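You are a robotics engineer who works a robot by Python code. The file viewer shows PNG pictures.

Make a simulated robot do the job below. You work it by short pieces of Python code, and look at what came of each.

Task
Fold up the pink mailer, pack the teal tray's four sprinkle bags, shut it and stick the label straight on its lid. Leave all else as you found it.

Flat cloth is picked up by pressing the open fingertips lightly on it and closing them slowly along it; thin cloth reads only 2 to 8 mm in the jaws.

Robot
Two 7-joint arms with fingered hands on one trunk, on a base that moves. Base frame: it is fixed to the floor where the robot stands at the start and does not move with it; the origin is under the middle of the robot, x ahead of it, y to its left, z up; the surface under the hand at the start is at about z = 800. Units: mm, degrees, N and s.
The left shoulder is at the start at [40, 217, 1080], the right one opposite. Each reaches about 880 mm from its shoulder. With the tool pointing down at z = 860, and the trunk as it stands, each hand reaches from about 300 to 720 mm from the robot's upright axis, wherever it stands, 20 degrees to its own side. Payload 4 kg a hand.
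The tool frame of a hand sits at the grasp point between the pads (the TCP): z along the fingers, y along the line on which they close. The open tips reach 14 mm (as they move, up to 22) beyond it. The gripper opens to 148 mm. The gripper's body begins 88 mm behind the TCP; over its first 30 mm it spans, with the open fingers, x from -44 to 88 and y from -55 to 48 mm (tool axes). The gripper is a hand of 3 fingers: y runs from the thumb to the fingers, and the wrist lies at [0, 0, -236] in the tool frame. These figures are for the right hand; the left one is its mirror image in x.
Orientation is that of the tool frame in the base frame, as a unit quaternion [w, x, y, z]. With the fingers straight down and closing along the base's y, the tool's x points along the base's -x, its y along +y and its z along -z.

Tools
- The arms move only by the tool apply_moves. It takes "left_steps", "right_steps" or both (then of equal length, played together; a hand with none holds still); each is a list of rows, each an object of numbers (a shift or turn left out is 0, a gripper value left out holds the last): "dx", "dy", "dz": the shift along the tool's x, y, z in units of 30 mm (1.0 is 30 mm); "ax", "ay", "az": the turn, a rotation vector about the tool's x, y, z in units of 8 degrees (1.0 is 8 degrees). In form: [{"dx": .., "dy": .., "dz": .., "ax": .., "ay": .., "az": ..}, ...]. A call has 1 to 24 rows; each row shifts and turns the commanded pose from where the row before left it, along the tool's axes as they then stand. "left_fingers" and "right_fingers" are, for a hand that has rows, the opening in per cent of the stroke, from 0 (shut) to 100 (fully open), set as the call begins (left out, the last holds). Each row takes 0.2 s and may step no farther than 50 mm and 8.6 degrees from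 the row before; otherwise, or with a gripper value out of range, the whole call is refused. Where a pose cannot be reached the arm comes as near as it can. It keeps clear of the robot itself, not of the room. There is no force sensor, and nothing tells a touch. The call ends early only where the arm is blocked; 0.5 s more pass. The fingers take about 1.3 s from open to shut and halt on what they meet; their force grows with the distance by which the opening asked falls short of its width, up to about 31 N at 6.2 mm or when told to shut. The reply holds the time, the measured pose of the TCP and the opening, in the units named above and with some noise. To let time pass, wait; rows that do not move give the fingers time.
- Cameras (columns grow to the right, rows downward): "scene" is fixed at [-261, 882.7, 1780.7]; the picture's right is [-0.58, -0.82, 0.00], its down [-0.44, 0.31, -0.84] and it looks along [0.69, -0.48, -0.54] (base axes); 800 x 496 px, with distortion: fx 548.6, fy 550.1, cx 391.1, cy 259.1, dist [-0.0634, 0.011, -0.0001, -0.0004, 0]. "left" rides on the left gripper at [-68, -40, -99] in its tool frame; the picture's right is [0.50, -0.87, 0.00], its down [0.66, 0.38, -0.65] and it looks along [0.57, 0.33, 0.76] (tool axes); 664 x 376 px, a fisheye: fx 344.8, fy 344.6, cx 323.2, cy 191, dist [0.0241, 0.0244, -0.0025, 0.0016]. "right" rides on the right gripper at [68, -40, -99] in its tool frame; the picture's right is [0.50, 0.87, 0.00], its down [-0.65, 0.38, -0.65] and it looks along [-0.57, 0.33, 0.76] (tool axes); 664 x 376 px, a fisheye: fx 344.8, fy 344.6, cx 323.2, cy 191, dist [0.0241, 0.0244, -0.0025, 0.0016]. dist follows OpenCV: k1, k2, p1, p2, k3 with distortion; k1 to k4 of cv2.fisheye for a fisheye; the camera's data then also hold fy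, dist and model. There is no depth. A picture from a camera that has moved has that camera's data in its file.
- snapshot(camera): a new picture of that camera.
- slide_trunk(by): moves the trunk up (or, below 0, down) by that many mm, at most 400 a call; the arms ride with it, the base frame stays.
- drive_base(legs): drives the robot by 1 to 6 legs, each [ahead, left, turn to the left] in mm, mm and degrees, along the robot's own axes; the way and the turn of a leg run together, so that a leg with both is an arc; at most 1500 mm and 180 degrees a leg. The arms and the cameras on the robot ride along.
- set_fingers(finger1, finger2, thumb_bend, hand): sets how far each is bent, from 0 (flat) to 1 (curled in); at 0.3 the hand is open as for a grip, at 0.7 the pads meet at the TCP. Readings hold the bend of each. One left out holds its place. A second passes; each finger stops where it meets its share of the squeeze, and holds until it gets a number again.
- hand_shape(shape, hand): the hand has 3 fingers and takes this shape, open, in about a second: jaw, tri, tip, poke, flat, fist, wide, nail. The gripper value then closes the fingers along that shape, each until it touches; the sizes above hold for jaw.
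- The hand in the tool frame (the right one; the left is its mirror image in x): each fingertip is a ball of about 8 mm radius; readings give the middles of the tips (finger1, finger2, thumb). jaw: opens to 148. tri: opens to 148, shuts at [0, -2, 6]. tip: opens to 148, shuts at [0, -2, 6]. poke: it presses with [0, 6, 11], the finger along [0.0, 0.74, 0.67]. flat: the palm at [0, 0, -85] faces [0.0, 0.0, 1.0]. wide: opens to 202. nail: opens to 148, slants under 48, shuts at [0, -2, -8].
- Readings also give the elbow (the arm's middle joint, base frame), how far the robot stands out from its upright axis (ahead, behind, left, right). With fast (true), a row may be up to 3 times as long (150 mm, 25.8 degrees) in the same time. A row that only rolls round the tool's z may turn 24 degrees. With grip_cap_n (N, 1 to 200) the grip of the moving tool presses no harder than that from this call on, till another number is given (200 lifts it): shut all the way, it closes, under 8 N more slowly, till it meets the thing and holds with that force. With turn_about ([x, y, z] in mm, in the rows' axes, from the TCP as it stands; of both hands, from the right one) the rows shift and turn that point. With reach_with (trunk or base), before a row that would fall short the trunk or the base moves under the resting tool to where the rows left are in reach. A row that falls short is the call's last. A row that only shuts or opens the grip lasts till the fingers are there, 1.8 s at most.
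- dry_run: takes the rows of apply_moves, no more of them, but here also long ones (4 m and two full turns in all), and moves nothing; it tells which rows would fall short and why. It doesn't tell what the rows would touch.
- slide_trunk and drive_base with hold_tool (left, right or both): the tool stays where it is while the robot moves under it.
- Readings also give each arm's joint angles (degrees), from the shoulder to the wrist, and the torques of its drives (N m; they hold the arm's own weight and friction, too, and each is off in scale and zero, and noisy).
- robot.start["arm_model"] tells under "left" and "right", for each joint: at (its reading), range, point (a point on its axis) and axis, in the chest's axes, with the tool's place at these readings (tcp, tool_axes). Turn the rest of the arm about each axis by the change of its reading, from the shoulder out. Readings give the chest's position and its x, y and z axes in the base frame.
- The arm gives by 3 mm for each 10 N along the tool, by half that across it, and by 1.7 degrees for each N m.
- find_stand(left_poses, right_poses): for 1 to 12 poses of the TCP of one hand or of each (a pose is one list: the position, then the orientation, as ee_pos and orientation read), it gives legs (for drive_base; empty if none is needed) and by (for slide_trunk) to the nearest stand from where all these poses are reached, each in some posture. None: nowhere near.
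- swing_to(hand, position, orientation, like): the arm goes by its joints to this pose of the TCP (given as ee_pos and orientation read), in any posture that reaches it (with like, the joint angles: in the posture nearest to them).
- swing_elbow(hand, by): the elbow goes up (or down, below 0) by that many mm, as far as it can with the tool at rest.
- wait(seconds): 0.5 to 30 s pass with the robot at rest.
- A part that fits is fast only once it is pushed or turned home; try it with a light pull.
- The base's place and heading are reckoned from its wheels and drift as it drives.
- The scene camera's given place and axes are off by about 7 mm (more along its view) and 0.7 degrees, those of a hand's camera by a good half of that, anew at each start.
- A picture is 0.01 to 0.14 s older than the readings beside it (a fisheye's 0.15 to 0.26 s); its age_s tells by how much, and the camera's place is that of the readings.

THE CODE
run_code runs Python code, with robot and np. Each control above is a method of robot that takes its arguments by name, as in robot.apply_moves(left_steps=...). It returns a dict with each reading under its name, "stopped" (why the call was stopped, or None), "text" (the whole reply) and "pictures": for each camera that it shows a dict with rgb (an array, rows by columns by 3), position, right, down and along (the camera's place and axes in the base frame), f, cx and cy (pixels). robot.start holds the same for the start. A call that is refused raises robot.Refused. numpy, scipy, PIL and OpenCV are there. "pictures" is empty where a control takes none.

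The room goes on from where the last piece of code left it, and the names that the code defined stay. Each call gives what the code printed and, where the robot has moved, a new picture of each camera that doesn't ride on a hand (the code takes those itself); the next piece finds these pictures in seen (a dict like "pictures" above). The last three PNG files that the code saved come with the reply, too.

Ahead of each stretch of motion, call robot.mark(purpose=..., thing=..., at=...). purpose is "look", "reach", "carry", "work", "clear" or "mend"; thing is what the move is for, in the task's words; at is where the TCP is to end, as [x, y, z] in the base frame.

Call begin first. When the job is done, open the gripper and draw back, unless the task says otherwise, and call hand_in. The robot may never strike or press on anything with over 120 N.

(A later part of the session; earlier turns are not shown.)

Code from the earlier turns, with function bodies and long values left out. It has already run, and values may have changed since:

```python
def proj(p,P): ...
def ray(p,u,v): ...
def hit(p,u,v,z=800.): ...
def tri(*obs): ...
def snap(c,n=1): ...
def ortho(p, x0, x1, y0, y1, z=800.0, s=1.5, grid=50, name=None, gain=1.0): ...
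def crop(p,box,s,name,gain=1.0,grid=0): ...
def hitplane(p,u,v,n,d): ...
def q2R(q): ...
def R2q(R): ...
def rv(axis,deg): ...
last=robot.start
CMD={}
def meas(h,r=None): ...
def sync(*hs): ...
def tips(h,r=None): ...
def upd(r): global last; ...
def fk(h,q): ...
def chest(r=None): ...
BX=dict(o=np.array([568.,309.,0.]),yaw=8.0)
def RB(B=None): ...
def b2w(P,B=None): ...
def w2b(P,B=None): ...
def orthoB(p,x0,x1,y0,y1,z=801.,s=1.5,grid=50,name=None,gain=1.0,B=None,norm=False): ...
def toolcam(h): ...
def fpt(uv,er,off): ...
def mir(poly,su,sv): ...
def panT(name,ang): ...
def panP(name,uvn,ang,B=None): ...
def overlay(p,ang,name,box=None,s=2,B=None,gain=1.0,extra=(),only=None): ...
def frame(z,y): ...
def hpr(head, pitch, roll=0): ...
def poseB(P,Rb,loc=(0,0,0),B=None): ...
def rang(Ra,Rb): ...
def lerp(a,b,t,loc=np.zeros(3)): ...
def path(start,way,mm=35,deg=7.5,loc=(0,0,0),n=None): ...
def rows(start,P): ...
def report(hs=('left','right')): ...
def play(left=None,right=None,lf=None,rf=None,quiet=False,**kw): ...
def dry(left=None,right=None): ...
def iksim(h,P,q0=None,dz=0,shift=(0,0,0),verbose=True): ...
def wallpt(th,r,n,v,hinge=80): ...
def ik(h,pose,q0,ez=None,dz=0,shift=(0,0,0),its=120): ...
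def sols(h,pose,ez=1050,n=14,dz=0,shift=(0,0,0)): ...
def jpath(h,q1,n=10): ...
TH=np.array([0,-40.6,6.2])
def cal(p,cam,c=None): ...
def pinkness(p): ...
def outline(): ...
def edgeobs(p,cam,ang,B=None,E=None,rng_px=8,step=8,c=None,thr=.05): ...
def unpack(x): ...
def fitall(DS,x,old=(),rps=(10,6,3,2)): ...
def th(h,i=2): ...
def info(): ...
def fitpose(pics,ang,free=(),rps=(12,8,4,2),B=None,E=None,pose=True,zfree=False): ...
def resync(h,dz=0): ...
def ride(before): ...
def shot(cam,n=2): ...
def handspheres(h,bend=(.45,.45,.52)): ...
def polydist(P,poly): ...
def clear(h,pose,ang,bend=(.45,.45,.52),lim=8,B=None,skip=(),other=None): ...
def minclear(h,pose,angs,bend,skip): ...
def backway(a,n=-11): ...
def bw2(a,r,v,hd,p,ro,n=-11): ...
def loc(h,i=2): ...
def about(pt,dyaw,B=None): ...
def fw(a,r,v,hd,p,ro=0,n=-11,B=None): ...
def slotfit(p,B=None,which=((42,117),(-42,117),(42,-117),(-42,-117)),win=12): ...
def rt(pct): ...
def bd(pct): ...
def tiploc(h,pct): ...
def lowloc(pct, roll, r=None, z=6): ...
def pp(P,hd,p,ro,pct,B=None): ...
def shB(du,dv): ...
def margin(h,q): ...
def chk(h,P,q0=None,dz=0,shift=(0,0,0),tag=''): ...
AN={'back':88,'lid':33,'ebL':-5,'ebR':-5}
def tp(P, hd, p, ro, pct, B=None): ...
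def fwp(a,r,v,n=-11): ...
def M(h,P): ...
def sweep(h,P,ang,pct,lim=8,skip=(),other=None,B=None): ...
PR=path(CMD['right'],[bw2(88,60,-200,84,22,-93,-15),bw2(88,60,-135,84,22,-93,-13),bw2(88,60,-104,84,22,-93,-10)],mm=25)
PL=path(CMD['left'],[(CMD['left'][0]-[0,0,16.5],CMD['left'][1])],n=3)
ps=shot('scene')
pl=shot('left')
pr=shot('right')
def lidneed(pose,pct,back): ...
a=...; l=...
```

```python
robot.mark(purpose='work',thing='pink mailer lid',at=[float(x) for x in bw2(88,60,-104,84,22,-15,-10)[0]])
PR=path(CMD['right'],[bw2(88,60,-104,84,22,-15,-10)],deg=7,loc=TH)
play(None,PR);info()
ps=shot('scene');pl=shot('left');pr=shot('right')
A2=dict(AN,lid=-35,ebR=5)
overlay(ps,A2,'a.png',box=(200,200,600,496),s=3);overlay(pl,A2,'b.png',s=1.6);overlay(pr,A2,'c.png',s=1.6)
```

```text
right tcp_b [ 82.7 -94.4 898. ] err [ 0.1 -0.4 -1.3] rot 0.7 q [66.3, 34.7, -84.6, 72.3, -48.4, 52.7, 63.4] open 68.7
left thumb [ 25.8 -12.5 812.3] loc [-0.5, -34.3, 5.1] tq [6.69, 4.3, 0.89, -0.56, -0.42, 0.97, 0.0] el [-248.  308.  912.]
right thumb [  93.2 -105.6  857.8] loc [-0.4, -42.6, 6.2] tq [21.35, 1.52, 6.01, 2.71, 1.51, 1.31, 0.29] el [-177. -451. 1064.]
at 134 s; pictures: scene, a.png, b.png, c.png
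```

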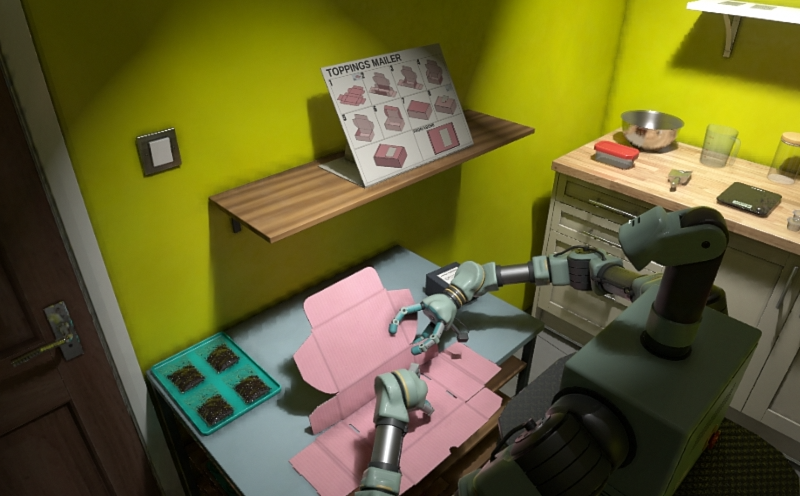

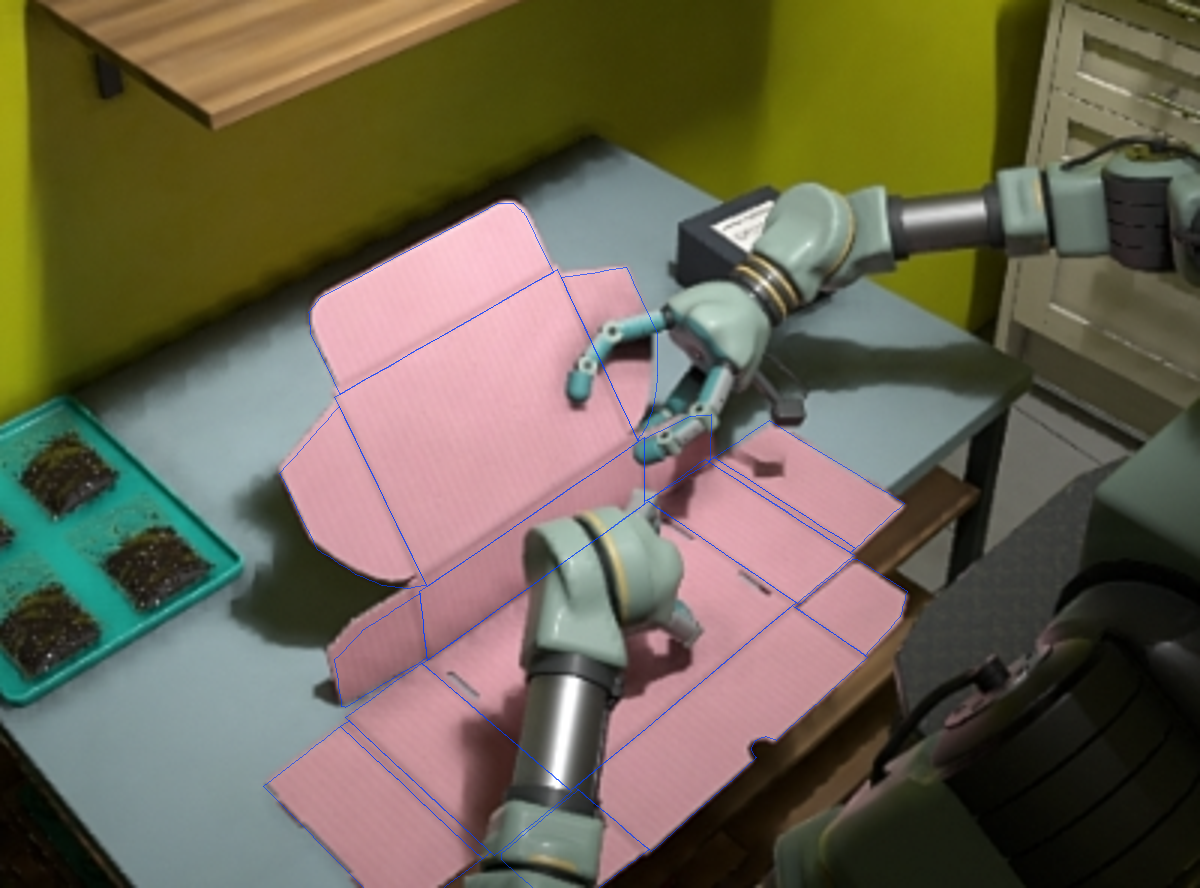

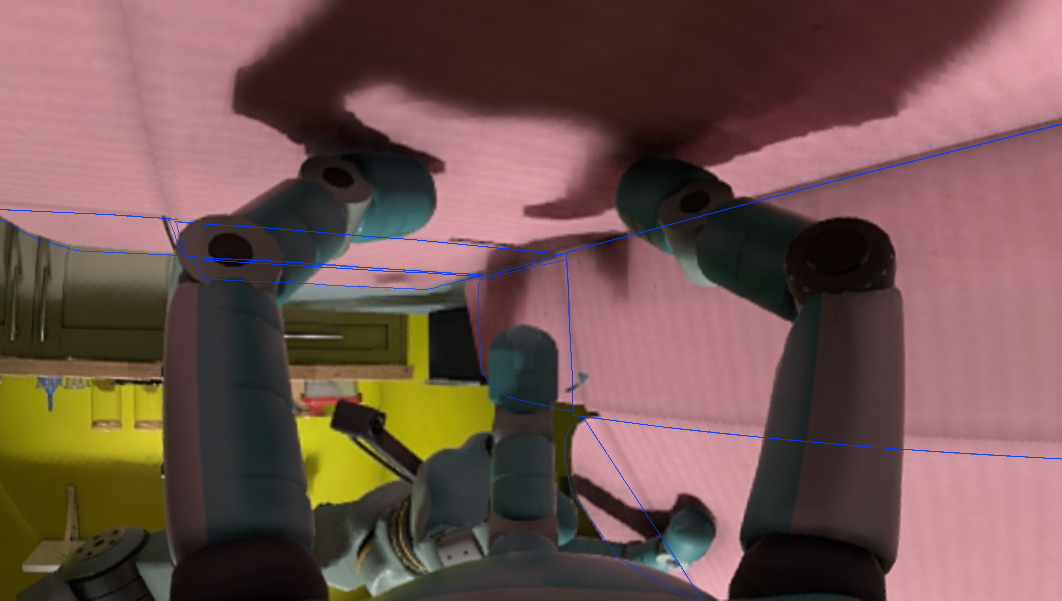

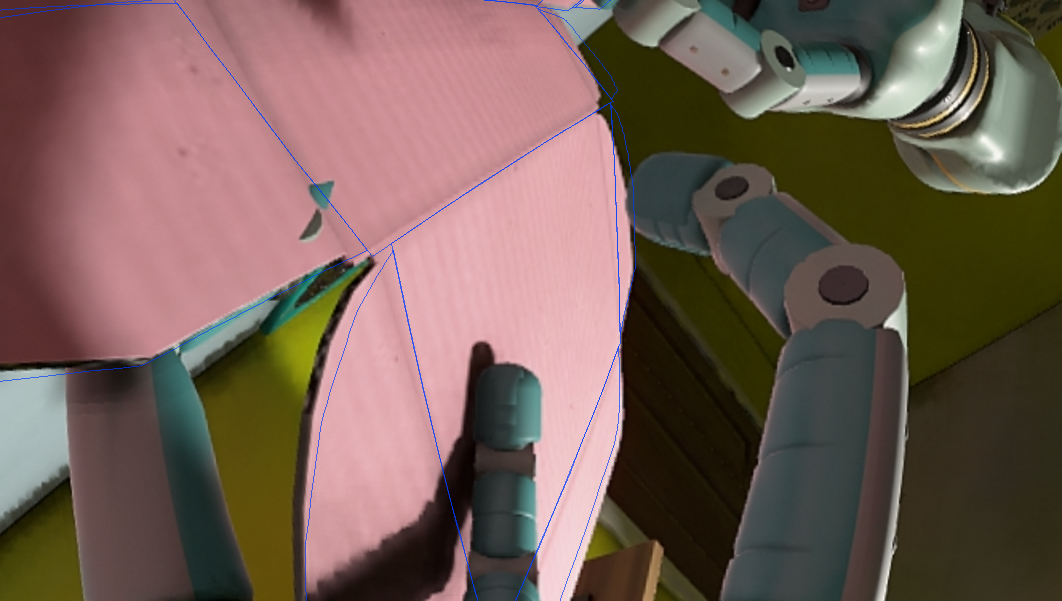

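```python
for ro in (-4,7):
    PR=path(CMD['right'],[bw2(88,59,-104,84,22,ro,-11)],deg=6,loc=TH)
    play(None,PR);print(last['right_joint torques'])
    if last['right_joint torques'][6]>.6:break
info()
ps=shot('scene');pl=shot('left');pr=shot('right')
EL=[e for e in outline() if e[0] in('wL','tuck','ebL','iR','efR','front')]
_,A2=fitpose([ps],dict(AN,back=85,lid=-50,ebR=10),free=('back','lid'),E=EL,pose=False)
overlay(ps,A2,'a.png',box=(200,200,600,496),s=3);overlay(pr,A2,'c.png',s=1.6)
```

```text
right tcp_b [ 91.8 -98.  898.1] err [ 0.6 -3.7 -1.4] rot 0.7 q [67.3, 33.4, -85.9, 68.7, -46.0, 54.9, 70.9] open 67.9
[22.29, 1.37, 5.8, 2.74, 1.65, 1.66, 0.47]
right tcp_b [ 99.6 -98.8 898. ] err [ 0.7 -3.6 -1.3] rot 0.5 q [68.4, 32.3, -87.7, 65.9, -43.8, 56.2, 79.6] open 67.9
[23.36, 0.57, 6.1, 3.23, 2.26, 1.96, 0.59]
left thumb [ 25.6 -12.  813.2] loc [0.0, -34.2, 4.5] tq [6.62, 3.56, 0.8, -0.51, -0.53, 0.76, 0.02] el [-254.  312.  913.]
right thumb [  93.8 -108.3  856.4] loc [0.0, -42.6, 6.4] tq [23.36, 0.57, 6.1, 3.23, 2.26, 1.96, 0.59] el [-164. -436. 1073.]
fit [110] med 0.54 {'o': array([443.6, 342.9,   0. ]), 'yaw': np.float64(9.451172852817967), 'z': np.float64(800.8001699301773)} {'back': 78.9, 'lid': -48.4, 'ebL': -5.0, 'ebR': 10.0}
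at 137 s; pictures: scene, a.png, c.png
```

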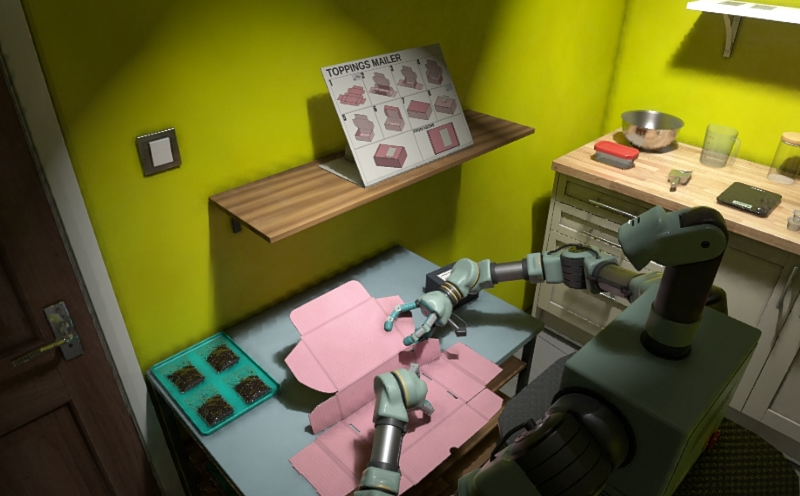

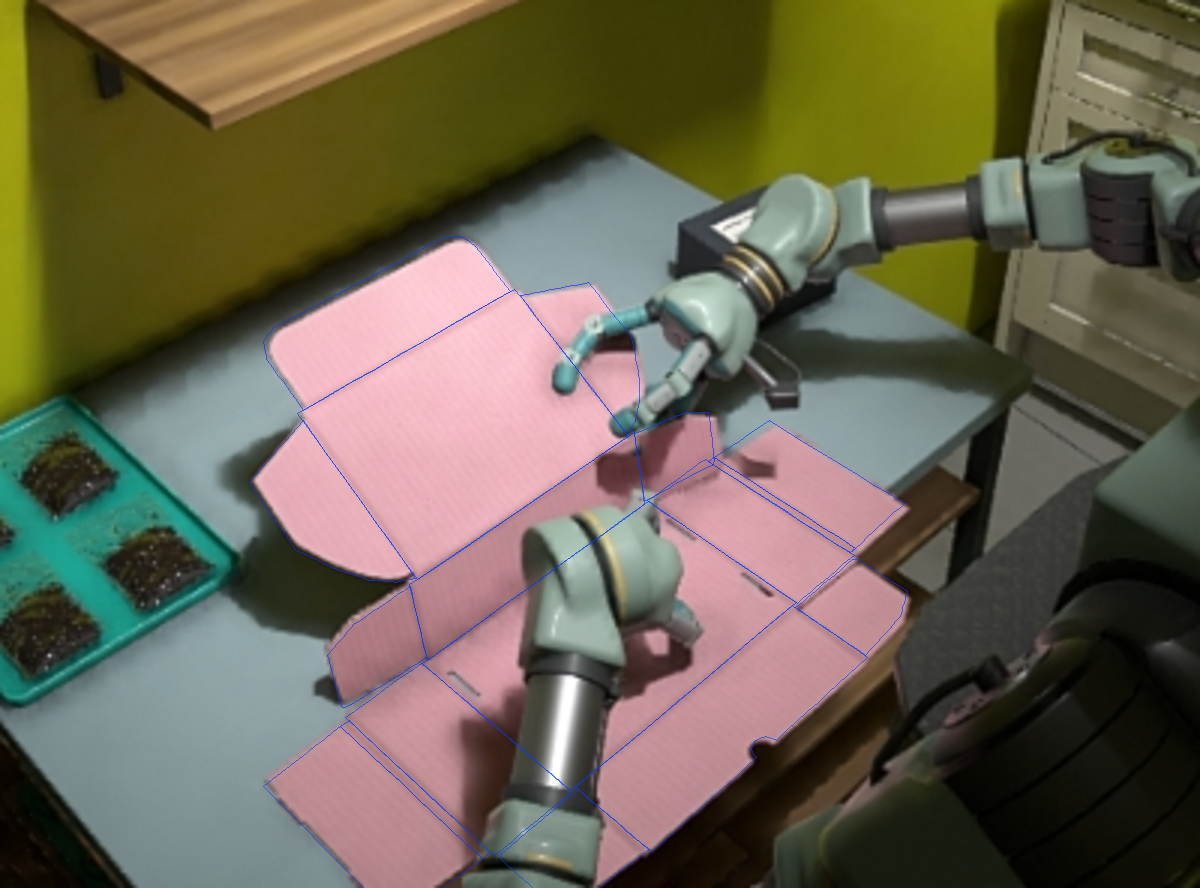

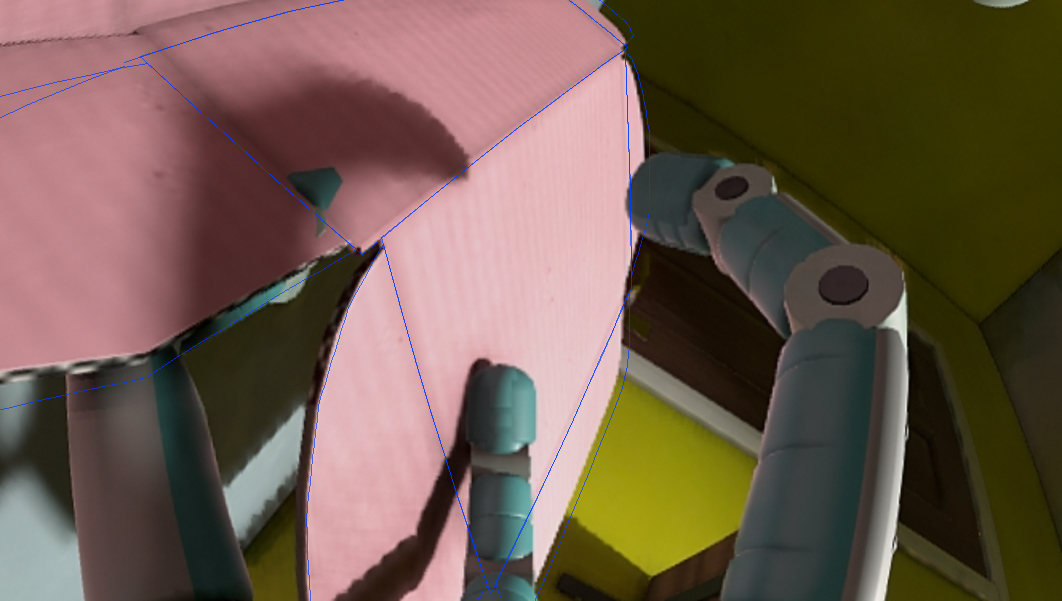

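```python
upd(robot.wait(seconds=3));print(last['right_joint torques'])
robot.mark(purpose='clear',thing='pink mailer lid',at=[float(x) for x in bw2(88,60,-112,84,22,-70,-14)[0]])
PR=path(CMD['right'],[bw2(88,60,-104,84,22,-40,-12),bw2(88,60,-112,84,22,-70,-15)],deg=8,loc=TH)
play(None,PR);info()
ps=shot('scene');pr=shot('right')
crop(ps,(200,200,600,496),3,'a.png');overlay(pr,dict(AN,back=84,lid=0,ebR=0),'c.png',s=1.6)
```

```text
[23.56, -0.2, 5.76, 2.66, 1.95, 1.88, 0.45]
right tcp_b [  60.2 -109.9  875.1] err [ 1.1 -1.3 -0.5] rot 0.2 q [57.8, 36.9, -74.9, 75.4, -58.0, 55.3, 10.3] open 67.9
left thumb [ 26.9 -14.6 811.6] loc [0.0, -34.6, 6.7] tq [7.32, 3.65, 1.13, -0.57, -0.45, 0.69, -0.07] el [-250.  310.  910.]
right thumb [ 100.  -113.7  859.3] loc [0.0, -42.6, 6.4] tq [20.54, 2.95, 5.75, 1.95, 0.79, 0.2, 0.04] el [-199. -461. 1033.]
at 142 s; pictures: scene, a.png, c.png
```

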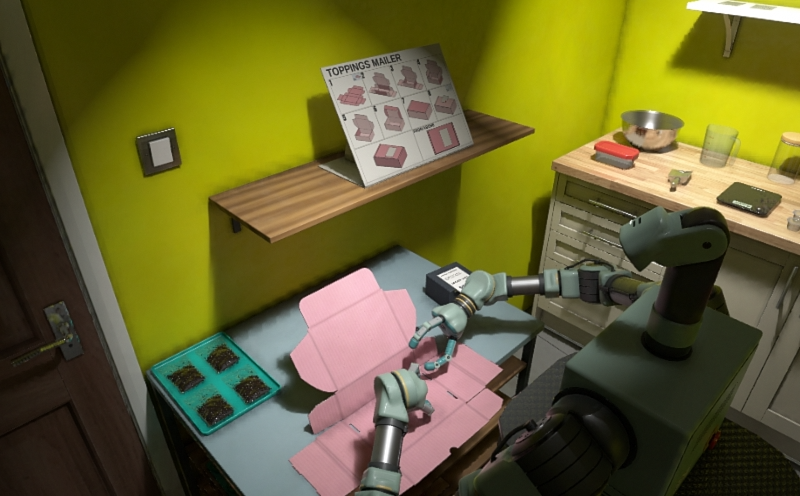

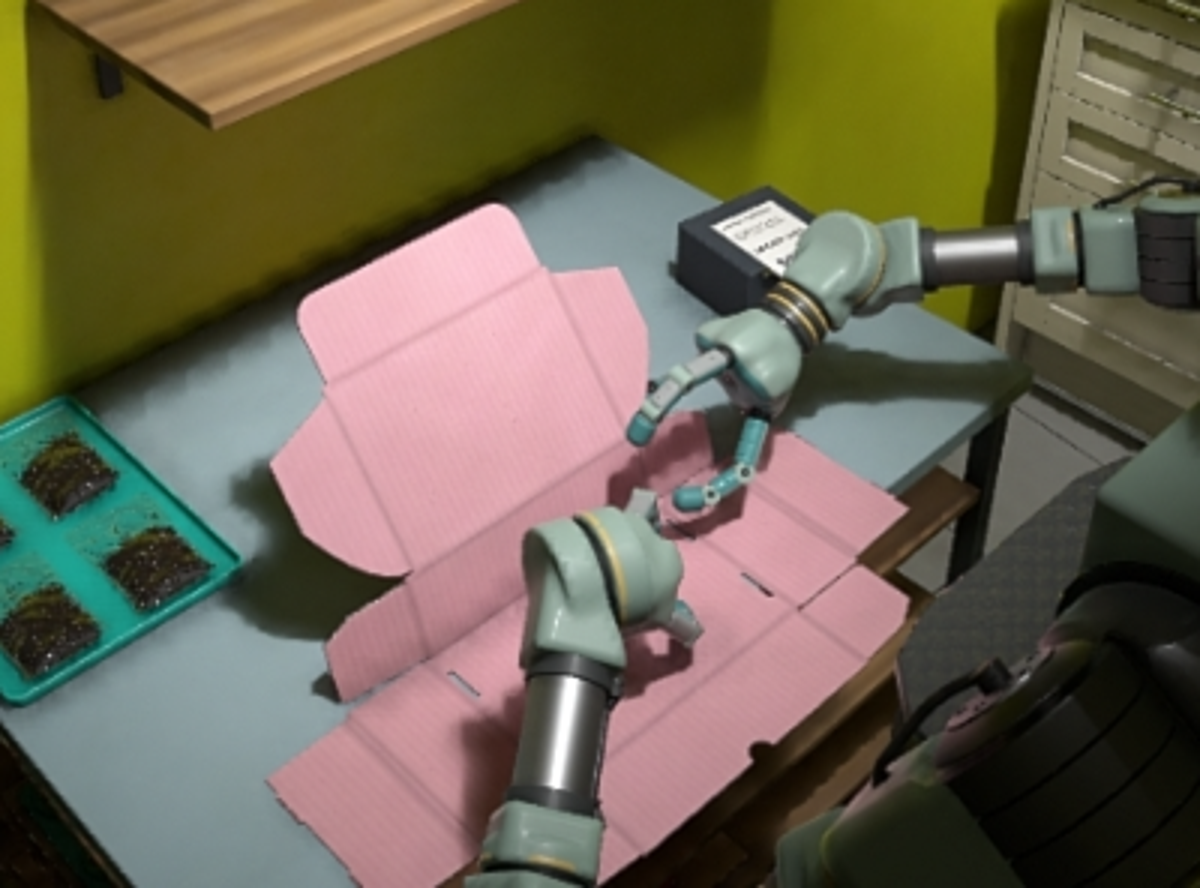

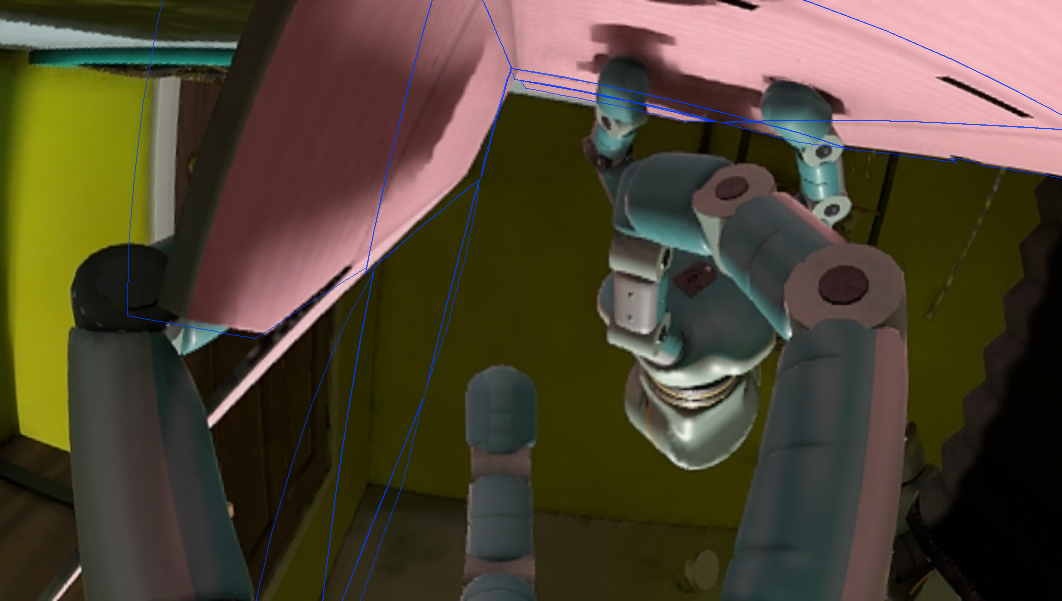

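```python
ps=shot('scene');pl=shot('left')
B2,A2=fitpose([ps],dict(AN,back=78,lid=-25,ebR=10),free=('back','lid','ebL'),E=EL,pose=True)
print(w2b(B2['o']),B2['yaw']-BX['yaw'])
overlay(ps,A2,'a.png',box=(200,200,600,496),s=3,B=B2);overlay(pr,A2,'c.png',s=1.6,B=B2);overlay(pl,A2,'b.png',s=1.6,B=B2)
```

```text
fit [130] med 0.54 {'o': array([438.3, 338.6,   0. ]), 'yaw': np.float64(9.36440373581821), 'z': np.float64(800.8002635652376)} {'back': 57.4, 'lid': -2.1, 'ebL': -12.7, 'ebR': 10.0}
[-5.9 -3.4  0. ] -0.08751230191233361
at 142 s; pictures: a.png, c.png, b.png
```

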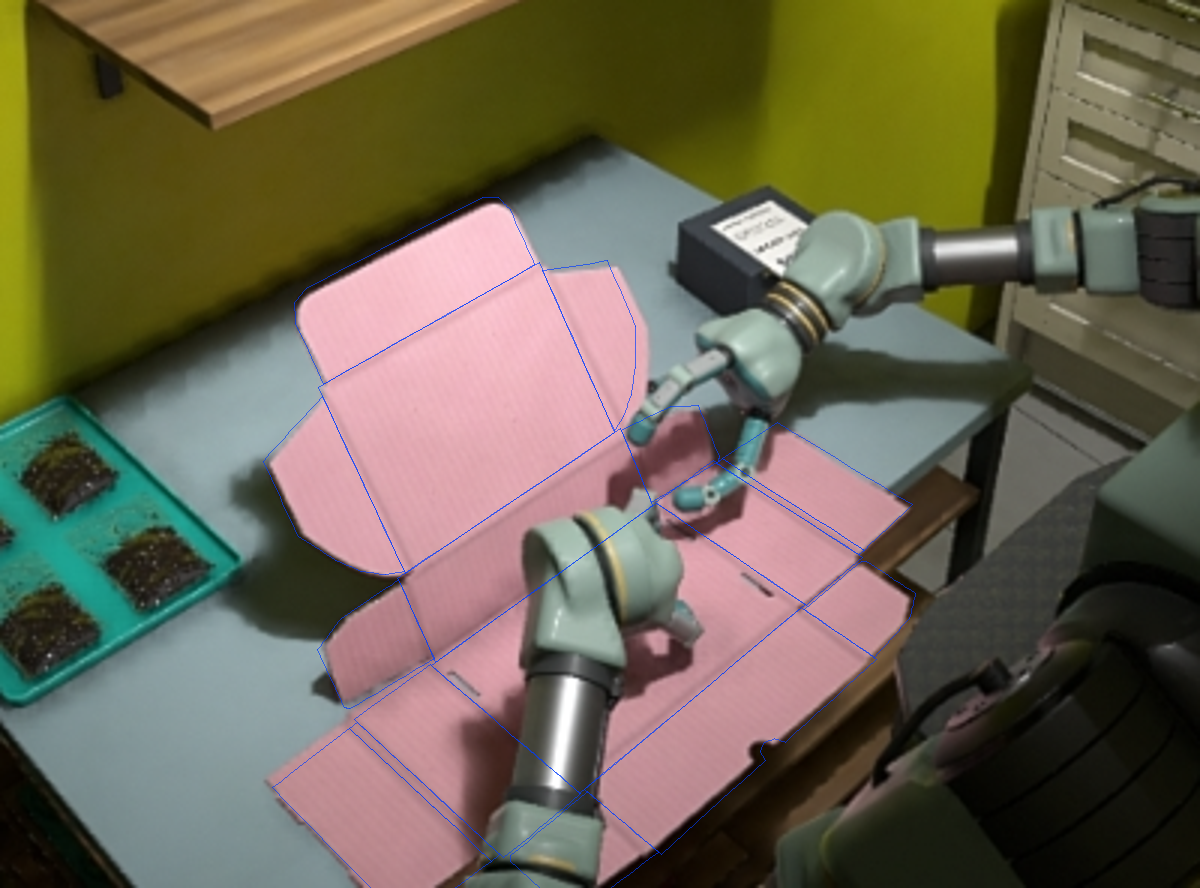

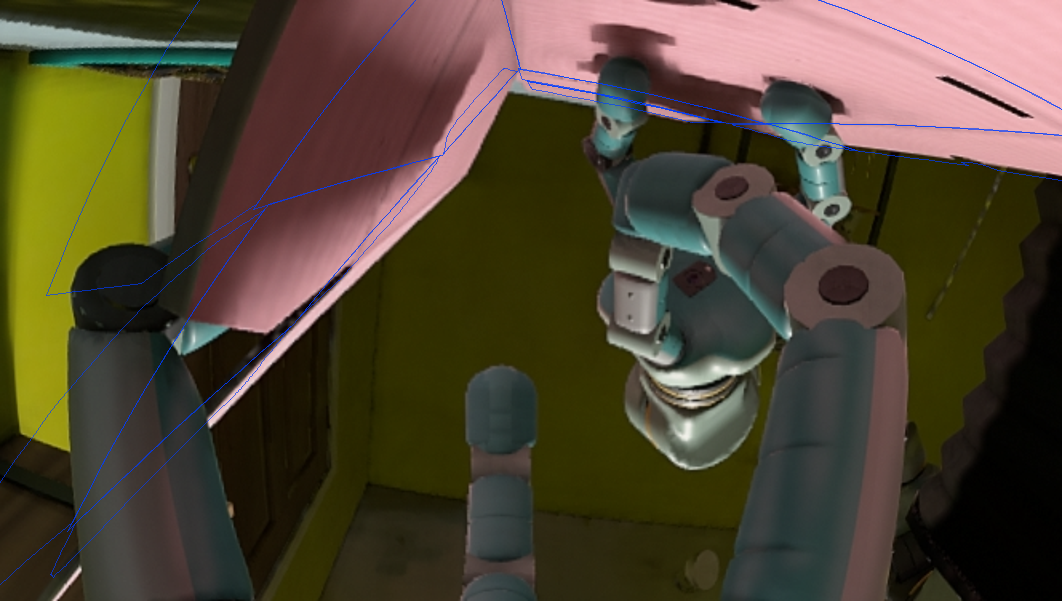

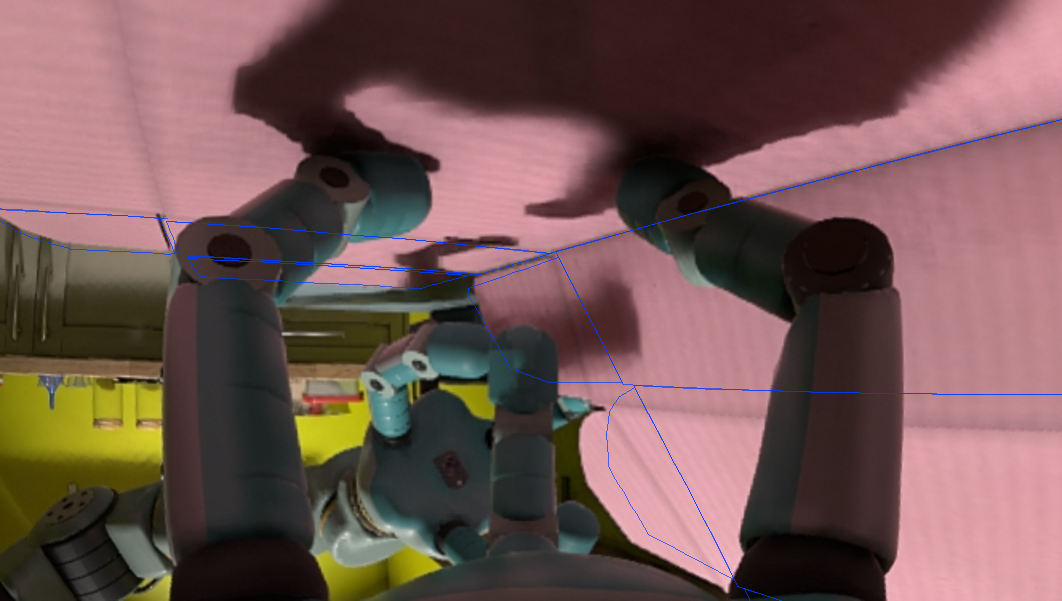

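```python
B2=slotfit(ps,which=((42,117),(-42,-117)))
EL2=[e for e in outline() if e[0] in('wL','wR','tuck','ebL')]
_,A2=fitpose([ps],dict(AN,back=76,lid=-22,ebR=12,ebL=-3),free=('back','lid'),E=EL2,pose=False,rps=(5,3,2))
overlay(ps,A2,'a.png',box=(200,200,600,496),s=3);overlay(pr,A2,'c.png',s=1.6);overlay(pl,A2,'b.png',s=1.6)
```

```text
slots res [[-0.1, -0.2], [0.1, 0.2]] BT [-118.3   46.6    0. ] yaw 0.2
fit [102] med 0.43 {'o': array([443.6, 342.9,   0. ]), 'yaw': np.float64(9.451845662379851), 'z': np.float64(800.8001510699947)} {'back': 65.1, 'lid': -7.8, 'ebL': -3.0, 'ebR': 12.0}
at 142 s; pictures: a.png, c.png, b.png
```

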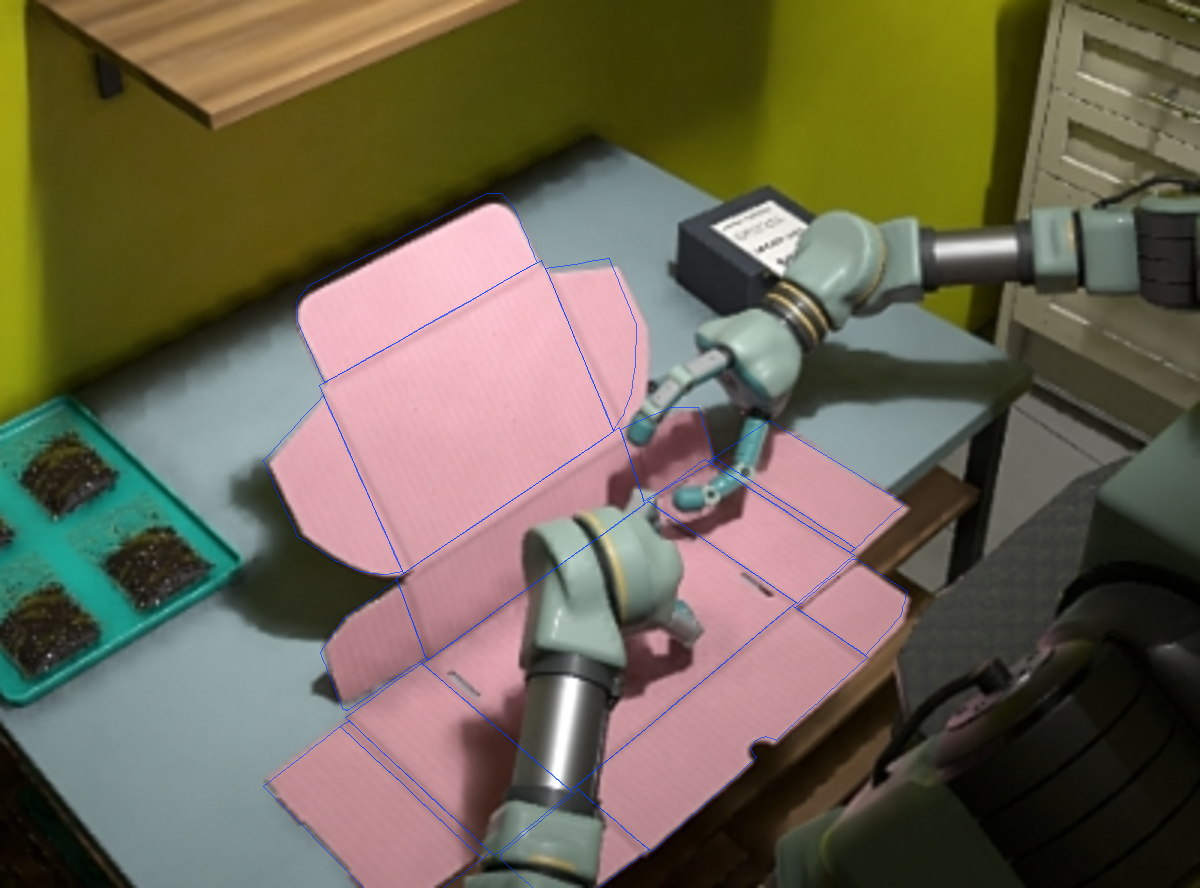

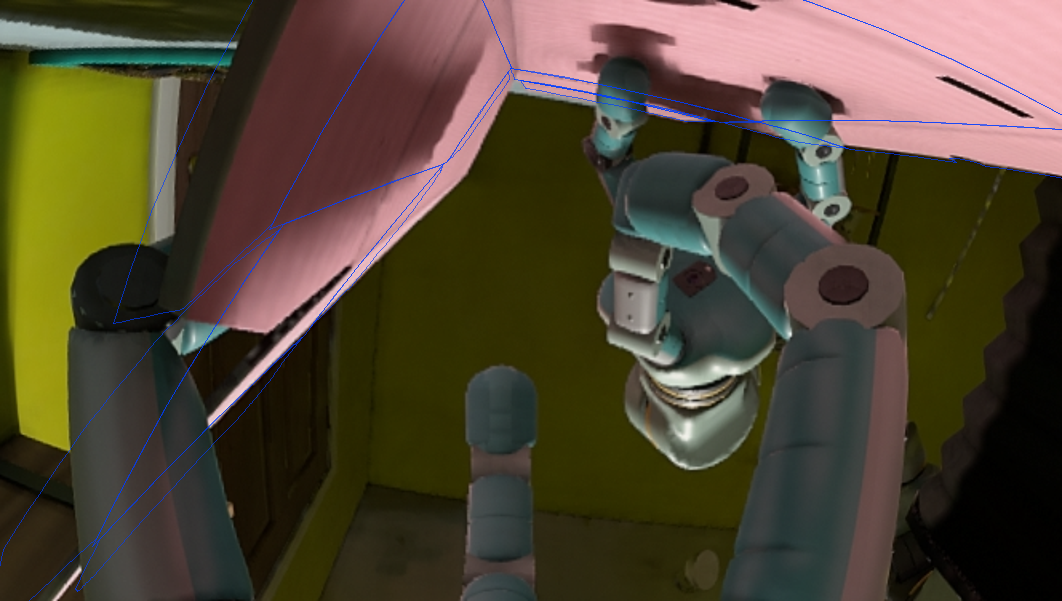

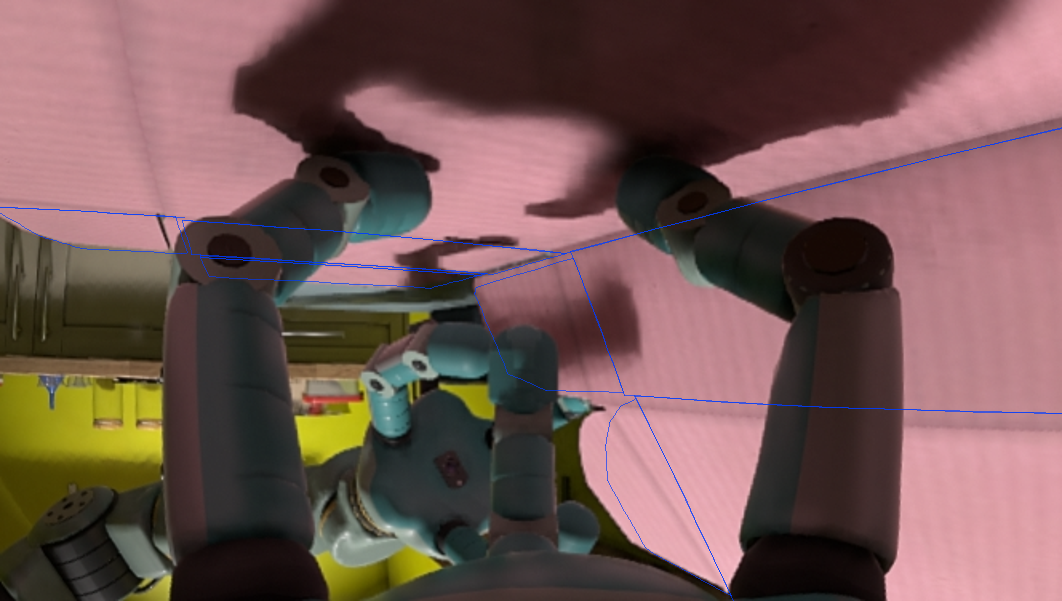

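```python
def onv(p,x,y,v,s=1.6,o=(0,0),B=None):
    B=B or BX;d=ray(p,x/s-.5+o[0],y/s-.5+o[1]);d=d[1] if isinstance(d,tuple) else d
    a=w2b(p['position'],B);db=RB(B).T@d;return a+db*(v-a[1])/db[1]
def onz(p,x,y,z,s=1.6,o=(0,0),B=None):
    B=B or BX;d=ray(p,x/s-.5+o[0],y/s-.5+o[1]);d=d[1] if isinstance(d,tuple) else d
    a=w2b(p['position'],B);db=RB(B).T@d;return a+db*(z-a[2])/db[2]
def onu(p,x,y,u,s=1.6,o=(0,0),B=None):
    B=B or BX;d=ray(p,x/s-.5+o[0],y/s-.5+o[1]);d=d[1] if isinstance(d,tuple) else d
    a=w2b(p['position'],B);db=RB(B).T@d;return a+db*(u-a[0])/db[0]
print(onv(pr,352,268,-116),onv(pr,467,175,116),onv(pr,510,92,120))
print(onv(pl,604,409,-116))
for xy,v in (((546,267),-113),((325,390),113),((412,570),113)):print(onv(ps,*xy,v,3,(200,200)))
A2=dict(AN,back=77,lid=-22,ebR=15,ebL=-5)
overlay(ps,A2,'a.png',box=(200,200,600,496),s=3);overlay(pr,A2,'c.png',s=1.6)
```

```text
[  91.9 -116.   873.2] [ 95.9 116.  871.7] [ 78.2 120.  816.1]
[  94.4 -116.   871.7]
[ 189.9 -113.   993.5]
[188.1 113.  997.9]
[ 99.4 113.  878.2]
at 142 s; pictures: a.png, c.png
```

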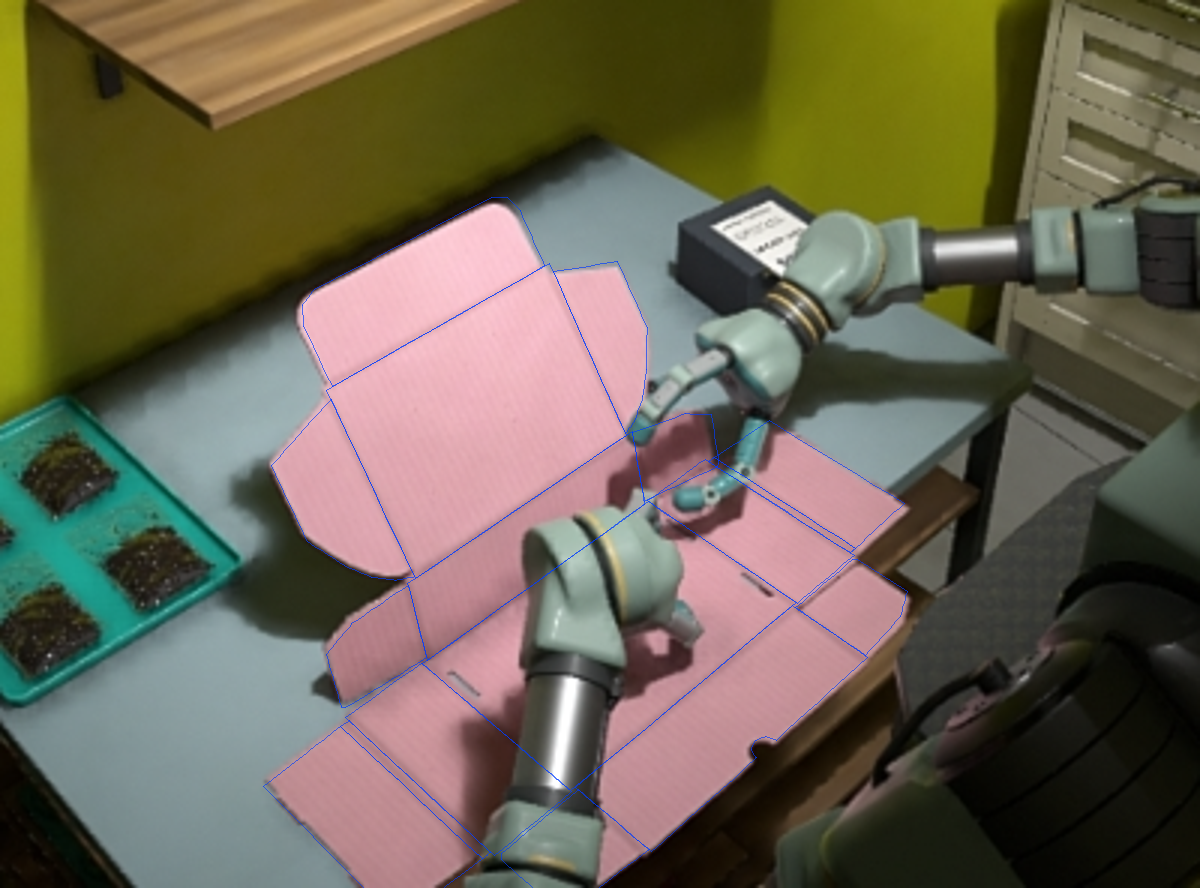

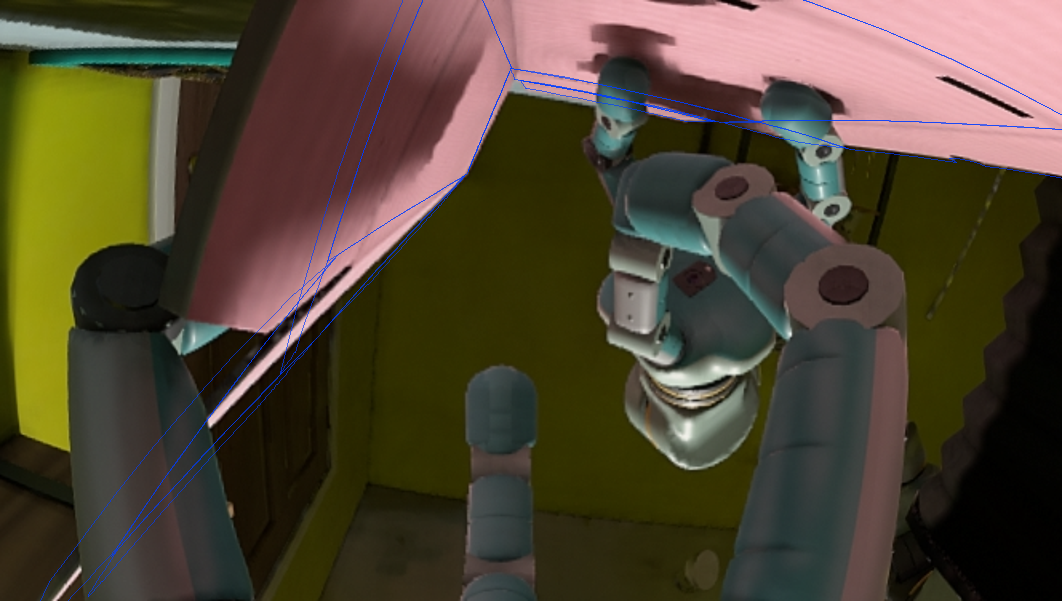

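```python
AN={'back':78,'lid':-24,'ebL':-5,'ebR':3}
BX.update(B2)
AF=dict(AN,front=147)
for pc in (20,30,40):
  for u in (26,32,38):
    for p_ in (45,60):
        ps_=pp((u,-35,809.5),-90,p_,60,pc)
        print(pc,u,p_,clear('left',ps_,AF,bd(pc),lim=7,skip=('thT','f1T','f12','th2')))
HL=pp((34,-35,809.5),-90,55,60,30)
for hd0,p0,hd1,p1 in ((70,20,75,35),(60,22,70,40),(70,18,80,30)):
    aa=np.arange(0,148,7);P=[tp(fwp(a,61,-92,-10),hd0+(hd1-hd0)*a/147,p0+(p1-p0)*a/147,-240,46) for a in aa]
    sweep('right',P,[dict(AN,front=a) for a in aa],46,lim=6,other=HL+(bd(30),))
```

```text
20 26 45 {'f10~front': -5, 'f11~front': -5, 'th1~back': 4}
20 26 60 {'f10~front': 7, 'f11~front': -4, 'th1~back': 7}
20 32 45 {'f10~front': 0, 'f11~front': -1, 'th0~back': 6, 'th1~back': -1}
20 32 60 {'f11~front': 0, 'th1~back': 1}
20 38 45 {'f10~front': 5, 'f11~front': 3, 'th0~back': 0, 'th1~back': -7}
20 38 60 {'f11~front': 4, 'th0~back': 2, 'th1~back': -5}
30 26 45 {'f10~front': -4, 'f11~front': -8, 'th1~back': 2}
30 26 60 {'f11~front': -8, 'th1~back': 4}
30 32 45 {'f10~front': 0, 'f11~front': -5, 'th0~back': 4, 'th1~back': -4}
30 32 60 {'f11~front': -4, 'th0~back': 7, 'th1~back': -2}
30 38 45 {'f10~front': 5, 'f11~front': 0, 'th0~back': -2, 'th1~back': -10}
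30 38 60 {'f11~front': 2, 'th0~back': 1, 'th1~back': -8}
40 26 45 {'f10~front': -2, 'f11~front': -11, 'th1~back': 0}
40 26 60 {'f11~front': -10, 'th1~back': 2}
40 32 45 {'f10~front': 0, 'f11~front': -8, 'th0~back': 3, 'th1~back': -6}
40 32 60 {'f11~front': -7, 'th0~back': 5, 'th1~back': -4}
40 38 45 {'f10~front': 4, 'f11~front': -4, 'th0~back': -3, 'th1~back': -12}
40 38 60 {'f11~front': -2, 'th0~back': -1, 'th1~back': -10, 'th0~lid': 4}
right 22 {'f21~front': (0, 0), 'f22~front': (0, 0), 'f2T~front': (1, 0), 'f20~efR': (3, 0), 'f21~efR': (0, 0), 'f22~efR': (3, 0), 'f12~HAND': (5, 21), 'f1T~HAND': (6, 21)}
right 22 {'f21~front': (-1, 0), 'f22~front': (0, 0), 'f2T~front': (1, 0), 'f21~efR': (0, 0), 'f22~efR': (4, 0), 'f12~HAND': (1, 21), 'f1T~HAND': (1, 21)}
right 22 {'f21~front': (1, 0), 'f22~front': (0, 0), 'f2T~front': (1, 0), 'f20~efR': (3, 0), 'f21~efR': (1, 0), 'f22~efR': (3, 21)}
at 142 s; pictures: none, as the robot has not moved
```

```python
W1=[bw2(88,60,-170,84,22,-70,-20),bw2(88,64,-240,84,22,-75,-22)]
PR1=path(CMD['right'],W1,mm=35);sweep('right',PR1,AN,46,lim=5)
W2=[poseB([20,-275,905],hpr(78,20,-130)),poseB([-90,-225,895],hpr(74,18,-200)),tp([-172,-110,835],70,18,-240,46),tp([-172,-100,787],70,18,-240,46)]
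PR2=path(PR1[-1],W2,mm=40,deg=8.4);sweep('right',PR2,AN,46,lim=12)
chk('right',PR1+PR2)
up=(CMD['left'][0]+[0,0,22],CMD['left'][1])
PL=path(CMD['left'],[up,pp((34,-35,824),-90,60,60,25)],mm=15,deg=5);sweep('left',PL,AN,30,lim=6);chk('left',PL)
```

```text
right 4 {'th2~ebR': (1, 0), 'thT~ebR': (1, 0)}
right 21 {}
 right n 25 worst 0.0 marg 13 qend [  12.   51.  -56.  124. -113.   19. -102.] elb [-400. -533.  948.] minelbz 948
left 9 {'th1~back': (-1, 8)}
 left n 9 worst 0.0 marg 14 qend [  74.   27.  -92.   85. -103.   63.   67.] elb [-122.  299. 1098.] minelbz 959
at 142 s; pictures: none, as the robot has not moved
```

```python
W2=[poseB([20,-275,905],hpr(80,20,-130)),poseB([-90,-225,895],hpr(78,19,-200)),tp([-172,-108,835],75,19,-240,46),tp([-170,-98,787],75,19,-240,46)]
PR2=path(PR1[-1],W2,mm=40,deg=8.5);sweep('right',PR2,AN,46,lim=10)
robot.mark(purpose='reach',thing='pink mailer front wall',at=[float(x) for x in PR2[-1][0]])
PLa=[CMD['left']]*4+path(CMD['left'],[up,pp((33,-35,824),-90,60,60,25)],n=12)
play(PLa[:4],PR1,quiet=True)
play(PLa[4:],PR2,lf=25);info();print(w2b(tips('left')),w2b(tips('right')))
ps=shot('scene');pl=shot('left');pr=shot('right')
overlay(ps,AN,'a.png',box=(200,200,600,496),s=3);overlay(pl,AN,'b.png',s=1.6);overlay(pr,AN,'c.png',s=1.6)
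```

```text
right 21 {}
left tcp_b [ 34.8 -40.9 835.6] err [ 1.8  2.6 -0.2] rot 0.6 q [54.0, 22.3, -57.6, 88.0, -135.8, 94.2, 55.2] open 36.0
right tcp_b [-167.6  -94.9  829.7] err [ 0.4 -4.7  1. ] rot 0.3 q [22.4, 54.4, -67.4, 123.7, -99.3, 16.6, -111.3] open 67.9
left thumb [ 56.6 -32.8 823.7] loc [-0.4, -25.3, 6.5] tq [17.36, 0.78, 5.83, 2.7, 0.17, -0.25, -0.02] el [-157.  280. 1000.]
right thumb [-199.7  -72.7  847.8] loc [0.0, -42.6, 6.4] tq [9.55, 6.59, 3.55, 3.17, 0.15, -0.26, 0.14] el [-365. -545.  975.]
[[ 11.8 -31.6 823.2]
 [ 35.1 -66.7 843.2]
 [ 56.6 -32.8 823.7]] [[-129.1  -91.9  847.1]
 [-170.2 -103.1  787.9]
 [-199.7  -72.7  847.8]]
at 148 s; pictures: scene, a.png, b.png, c.png
```

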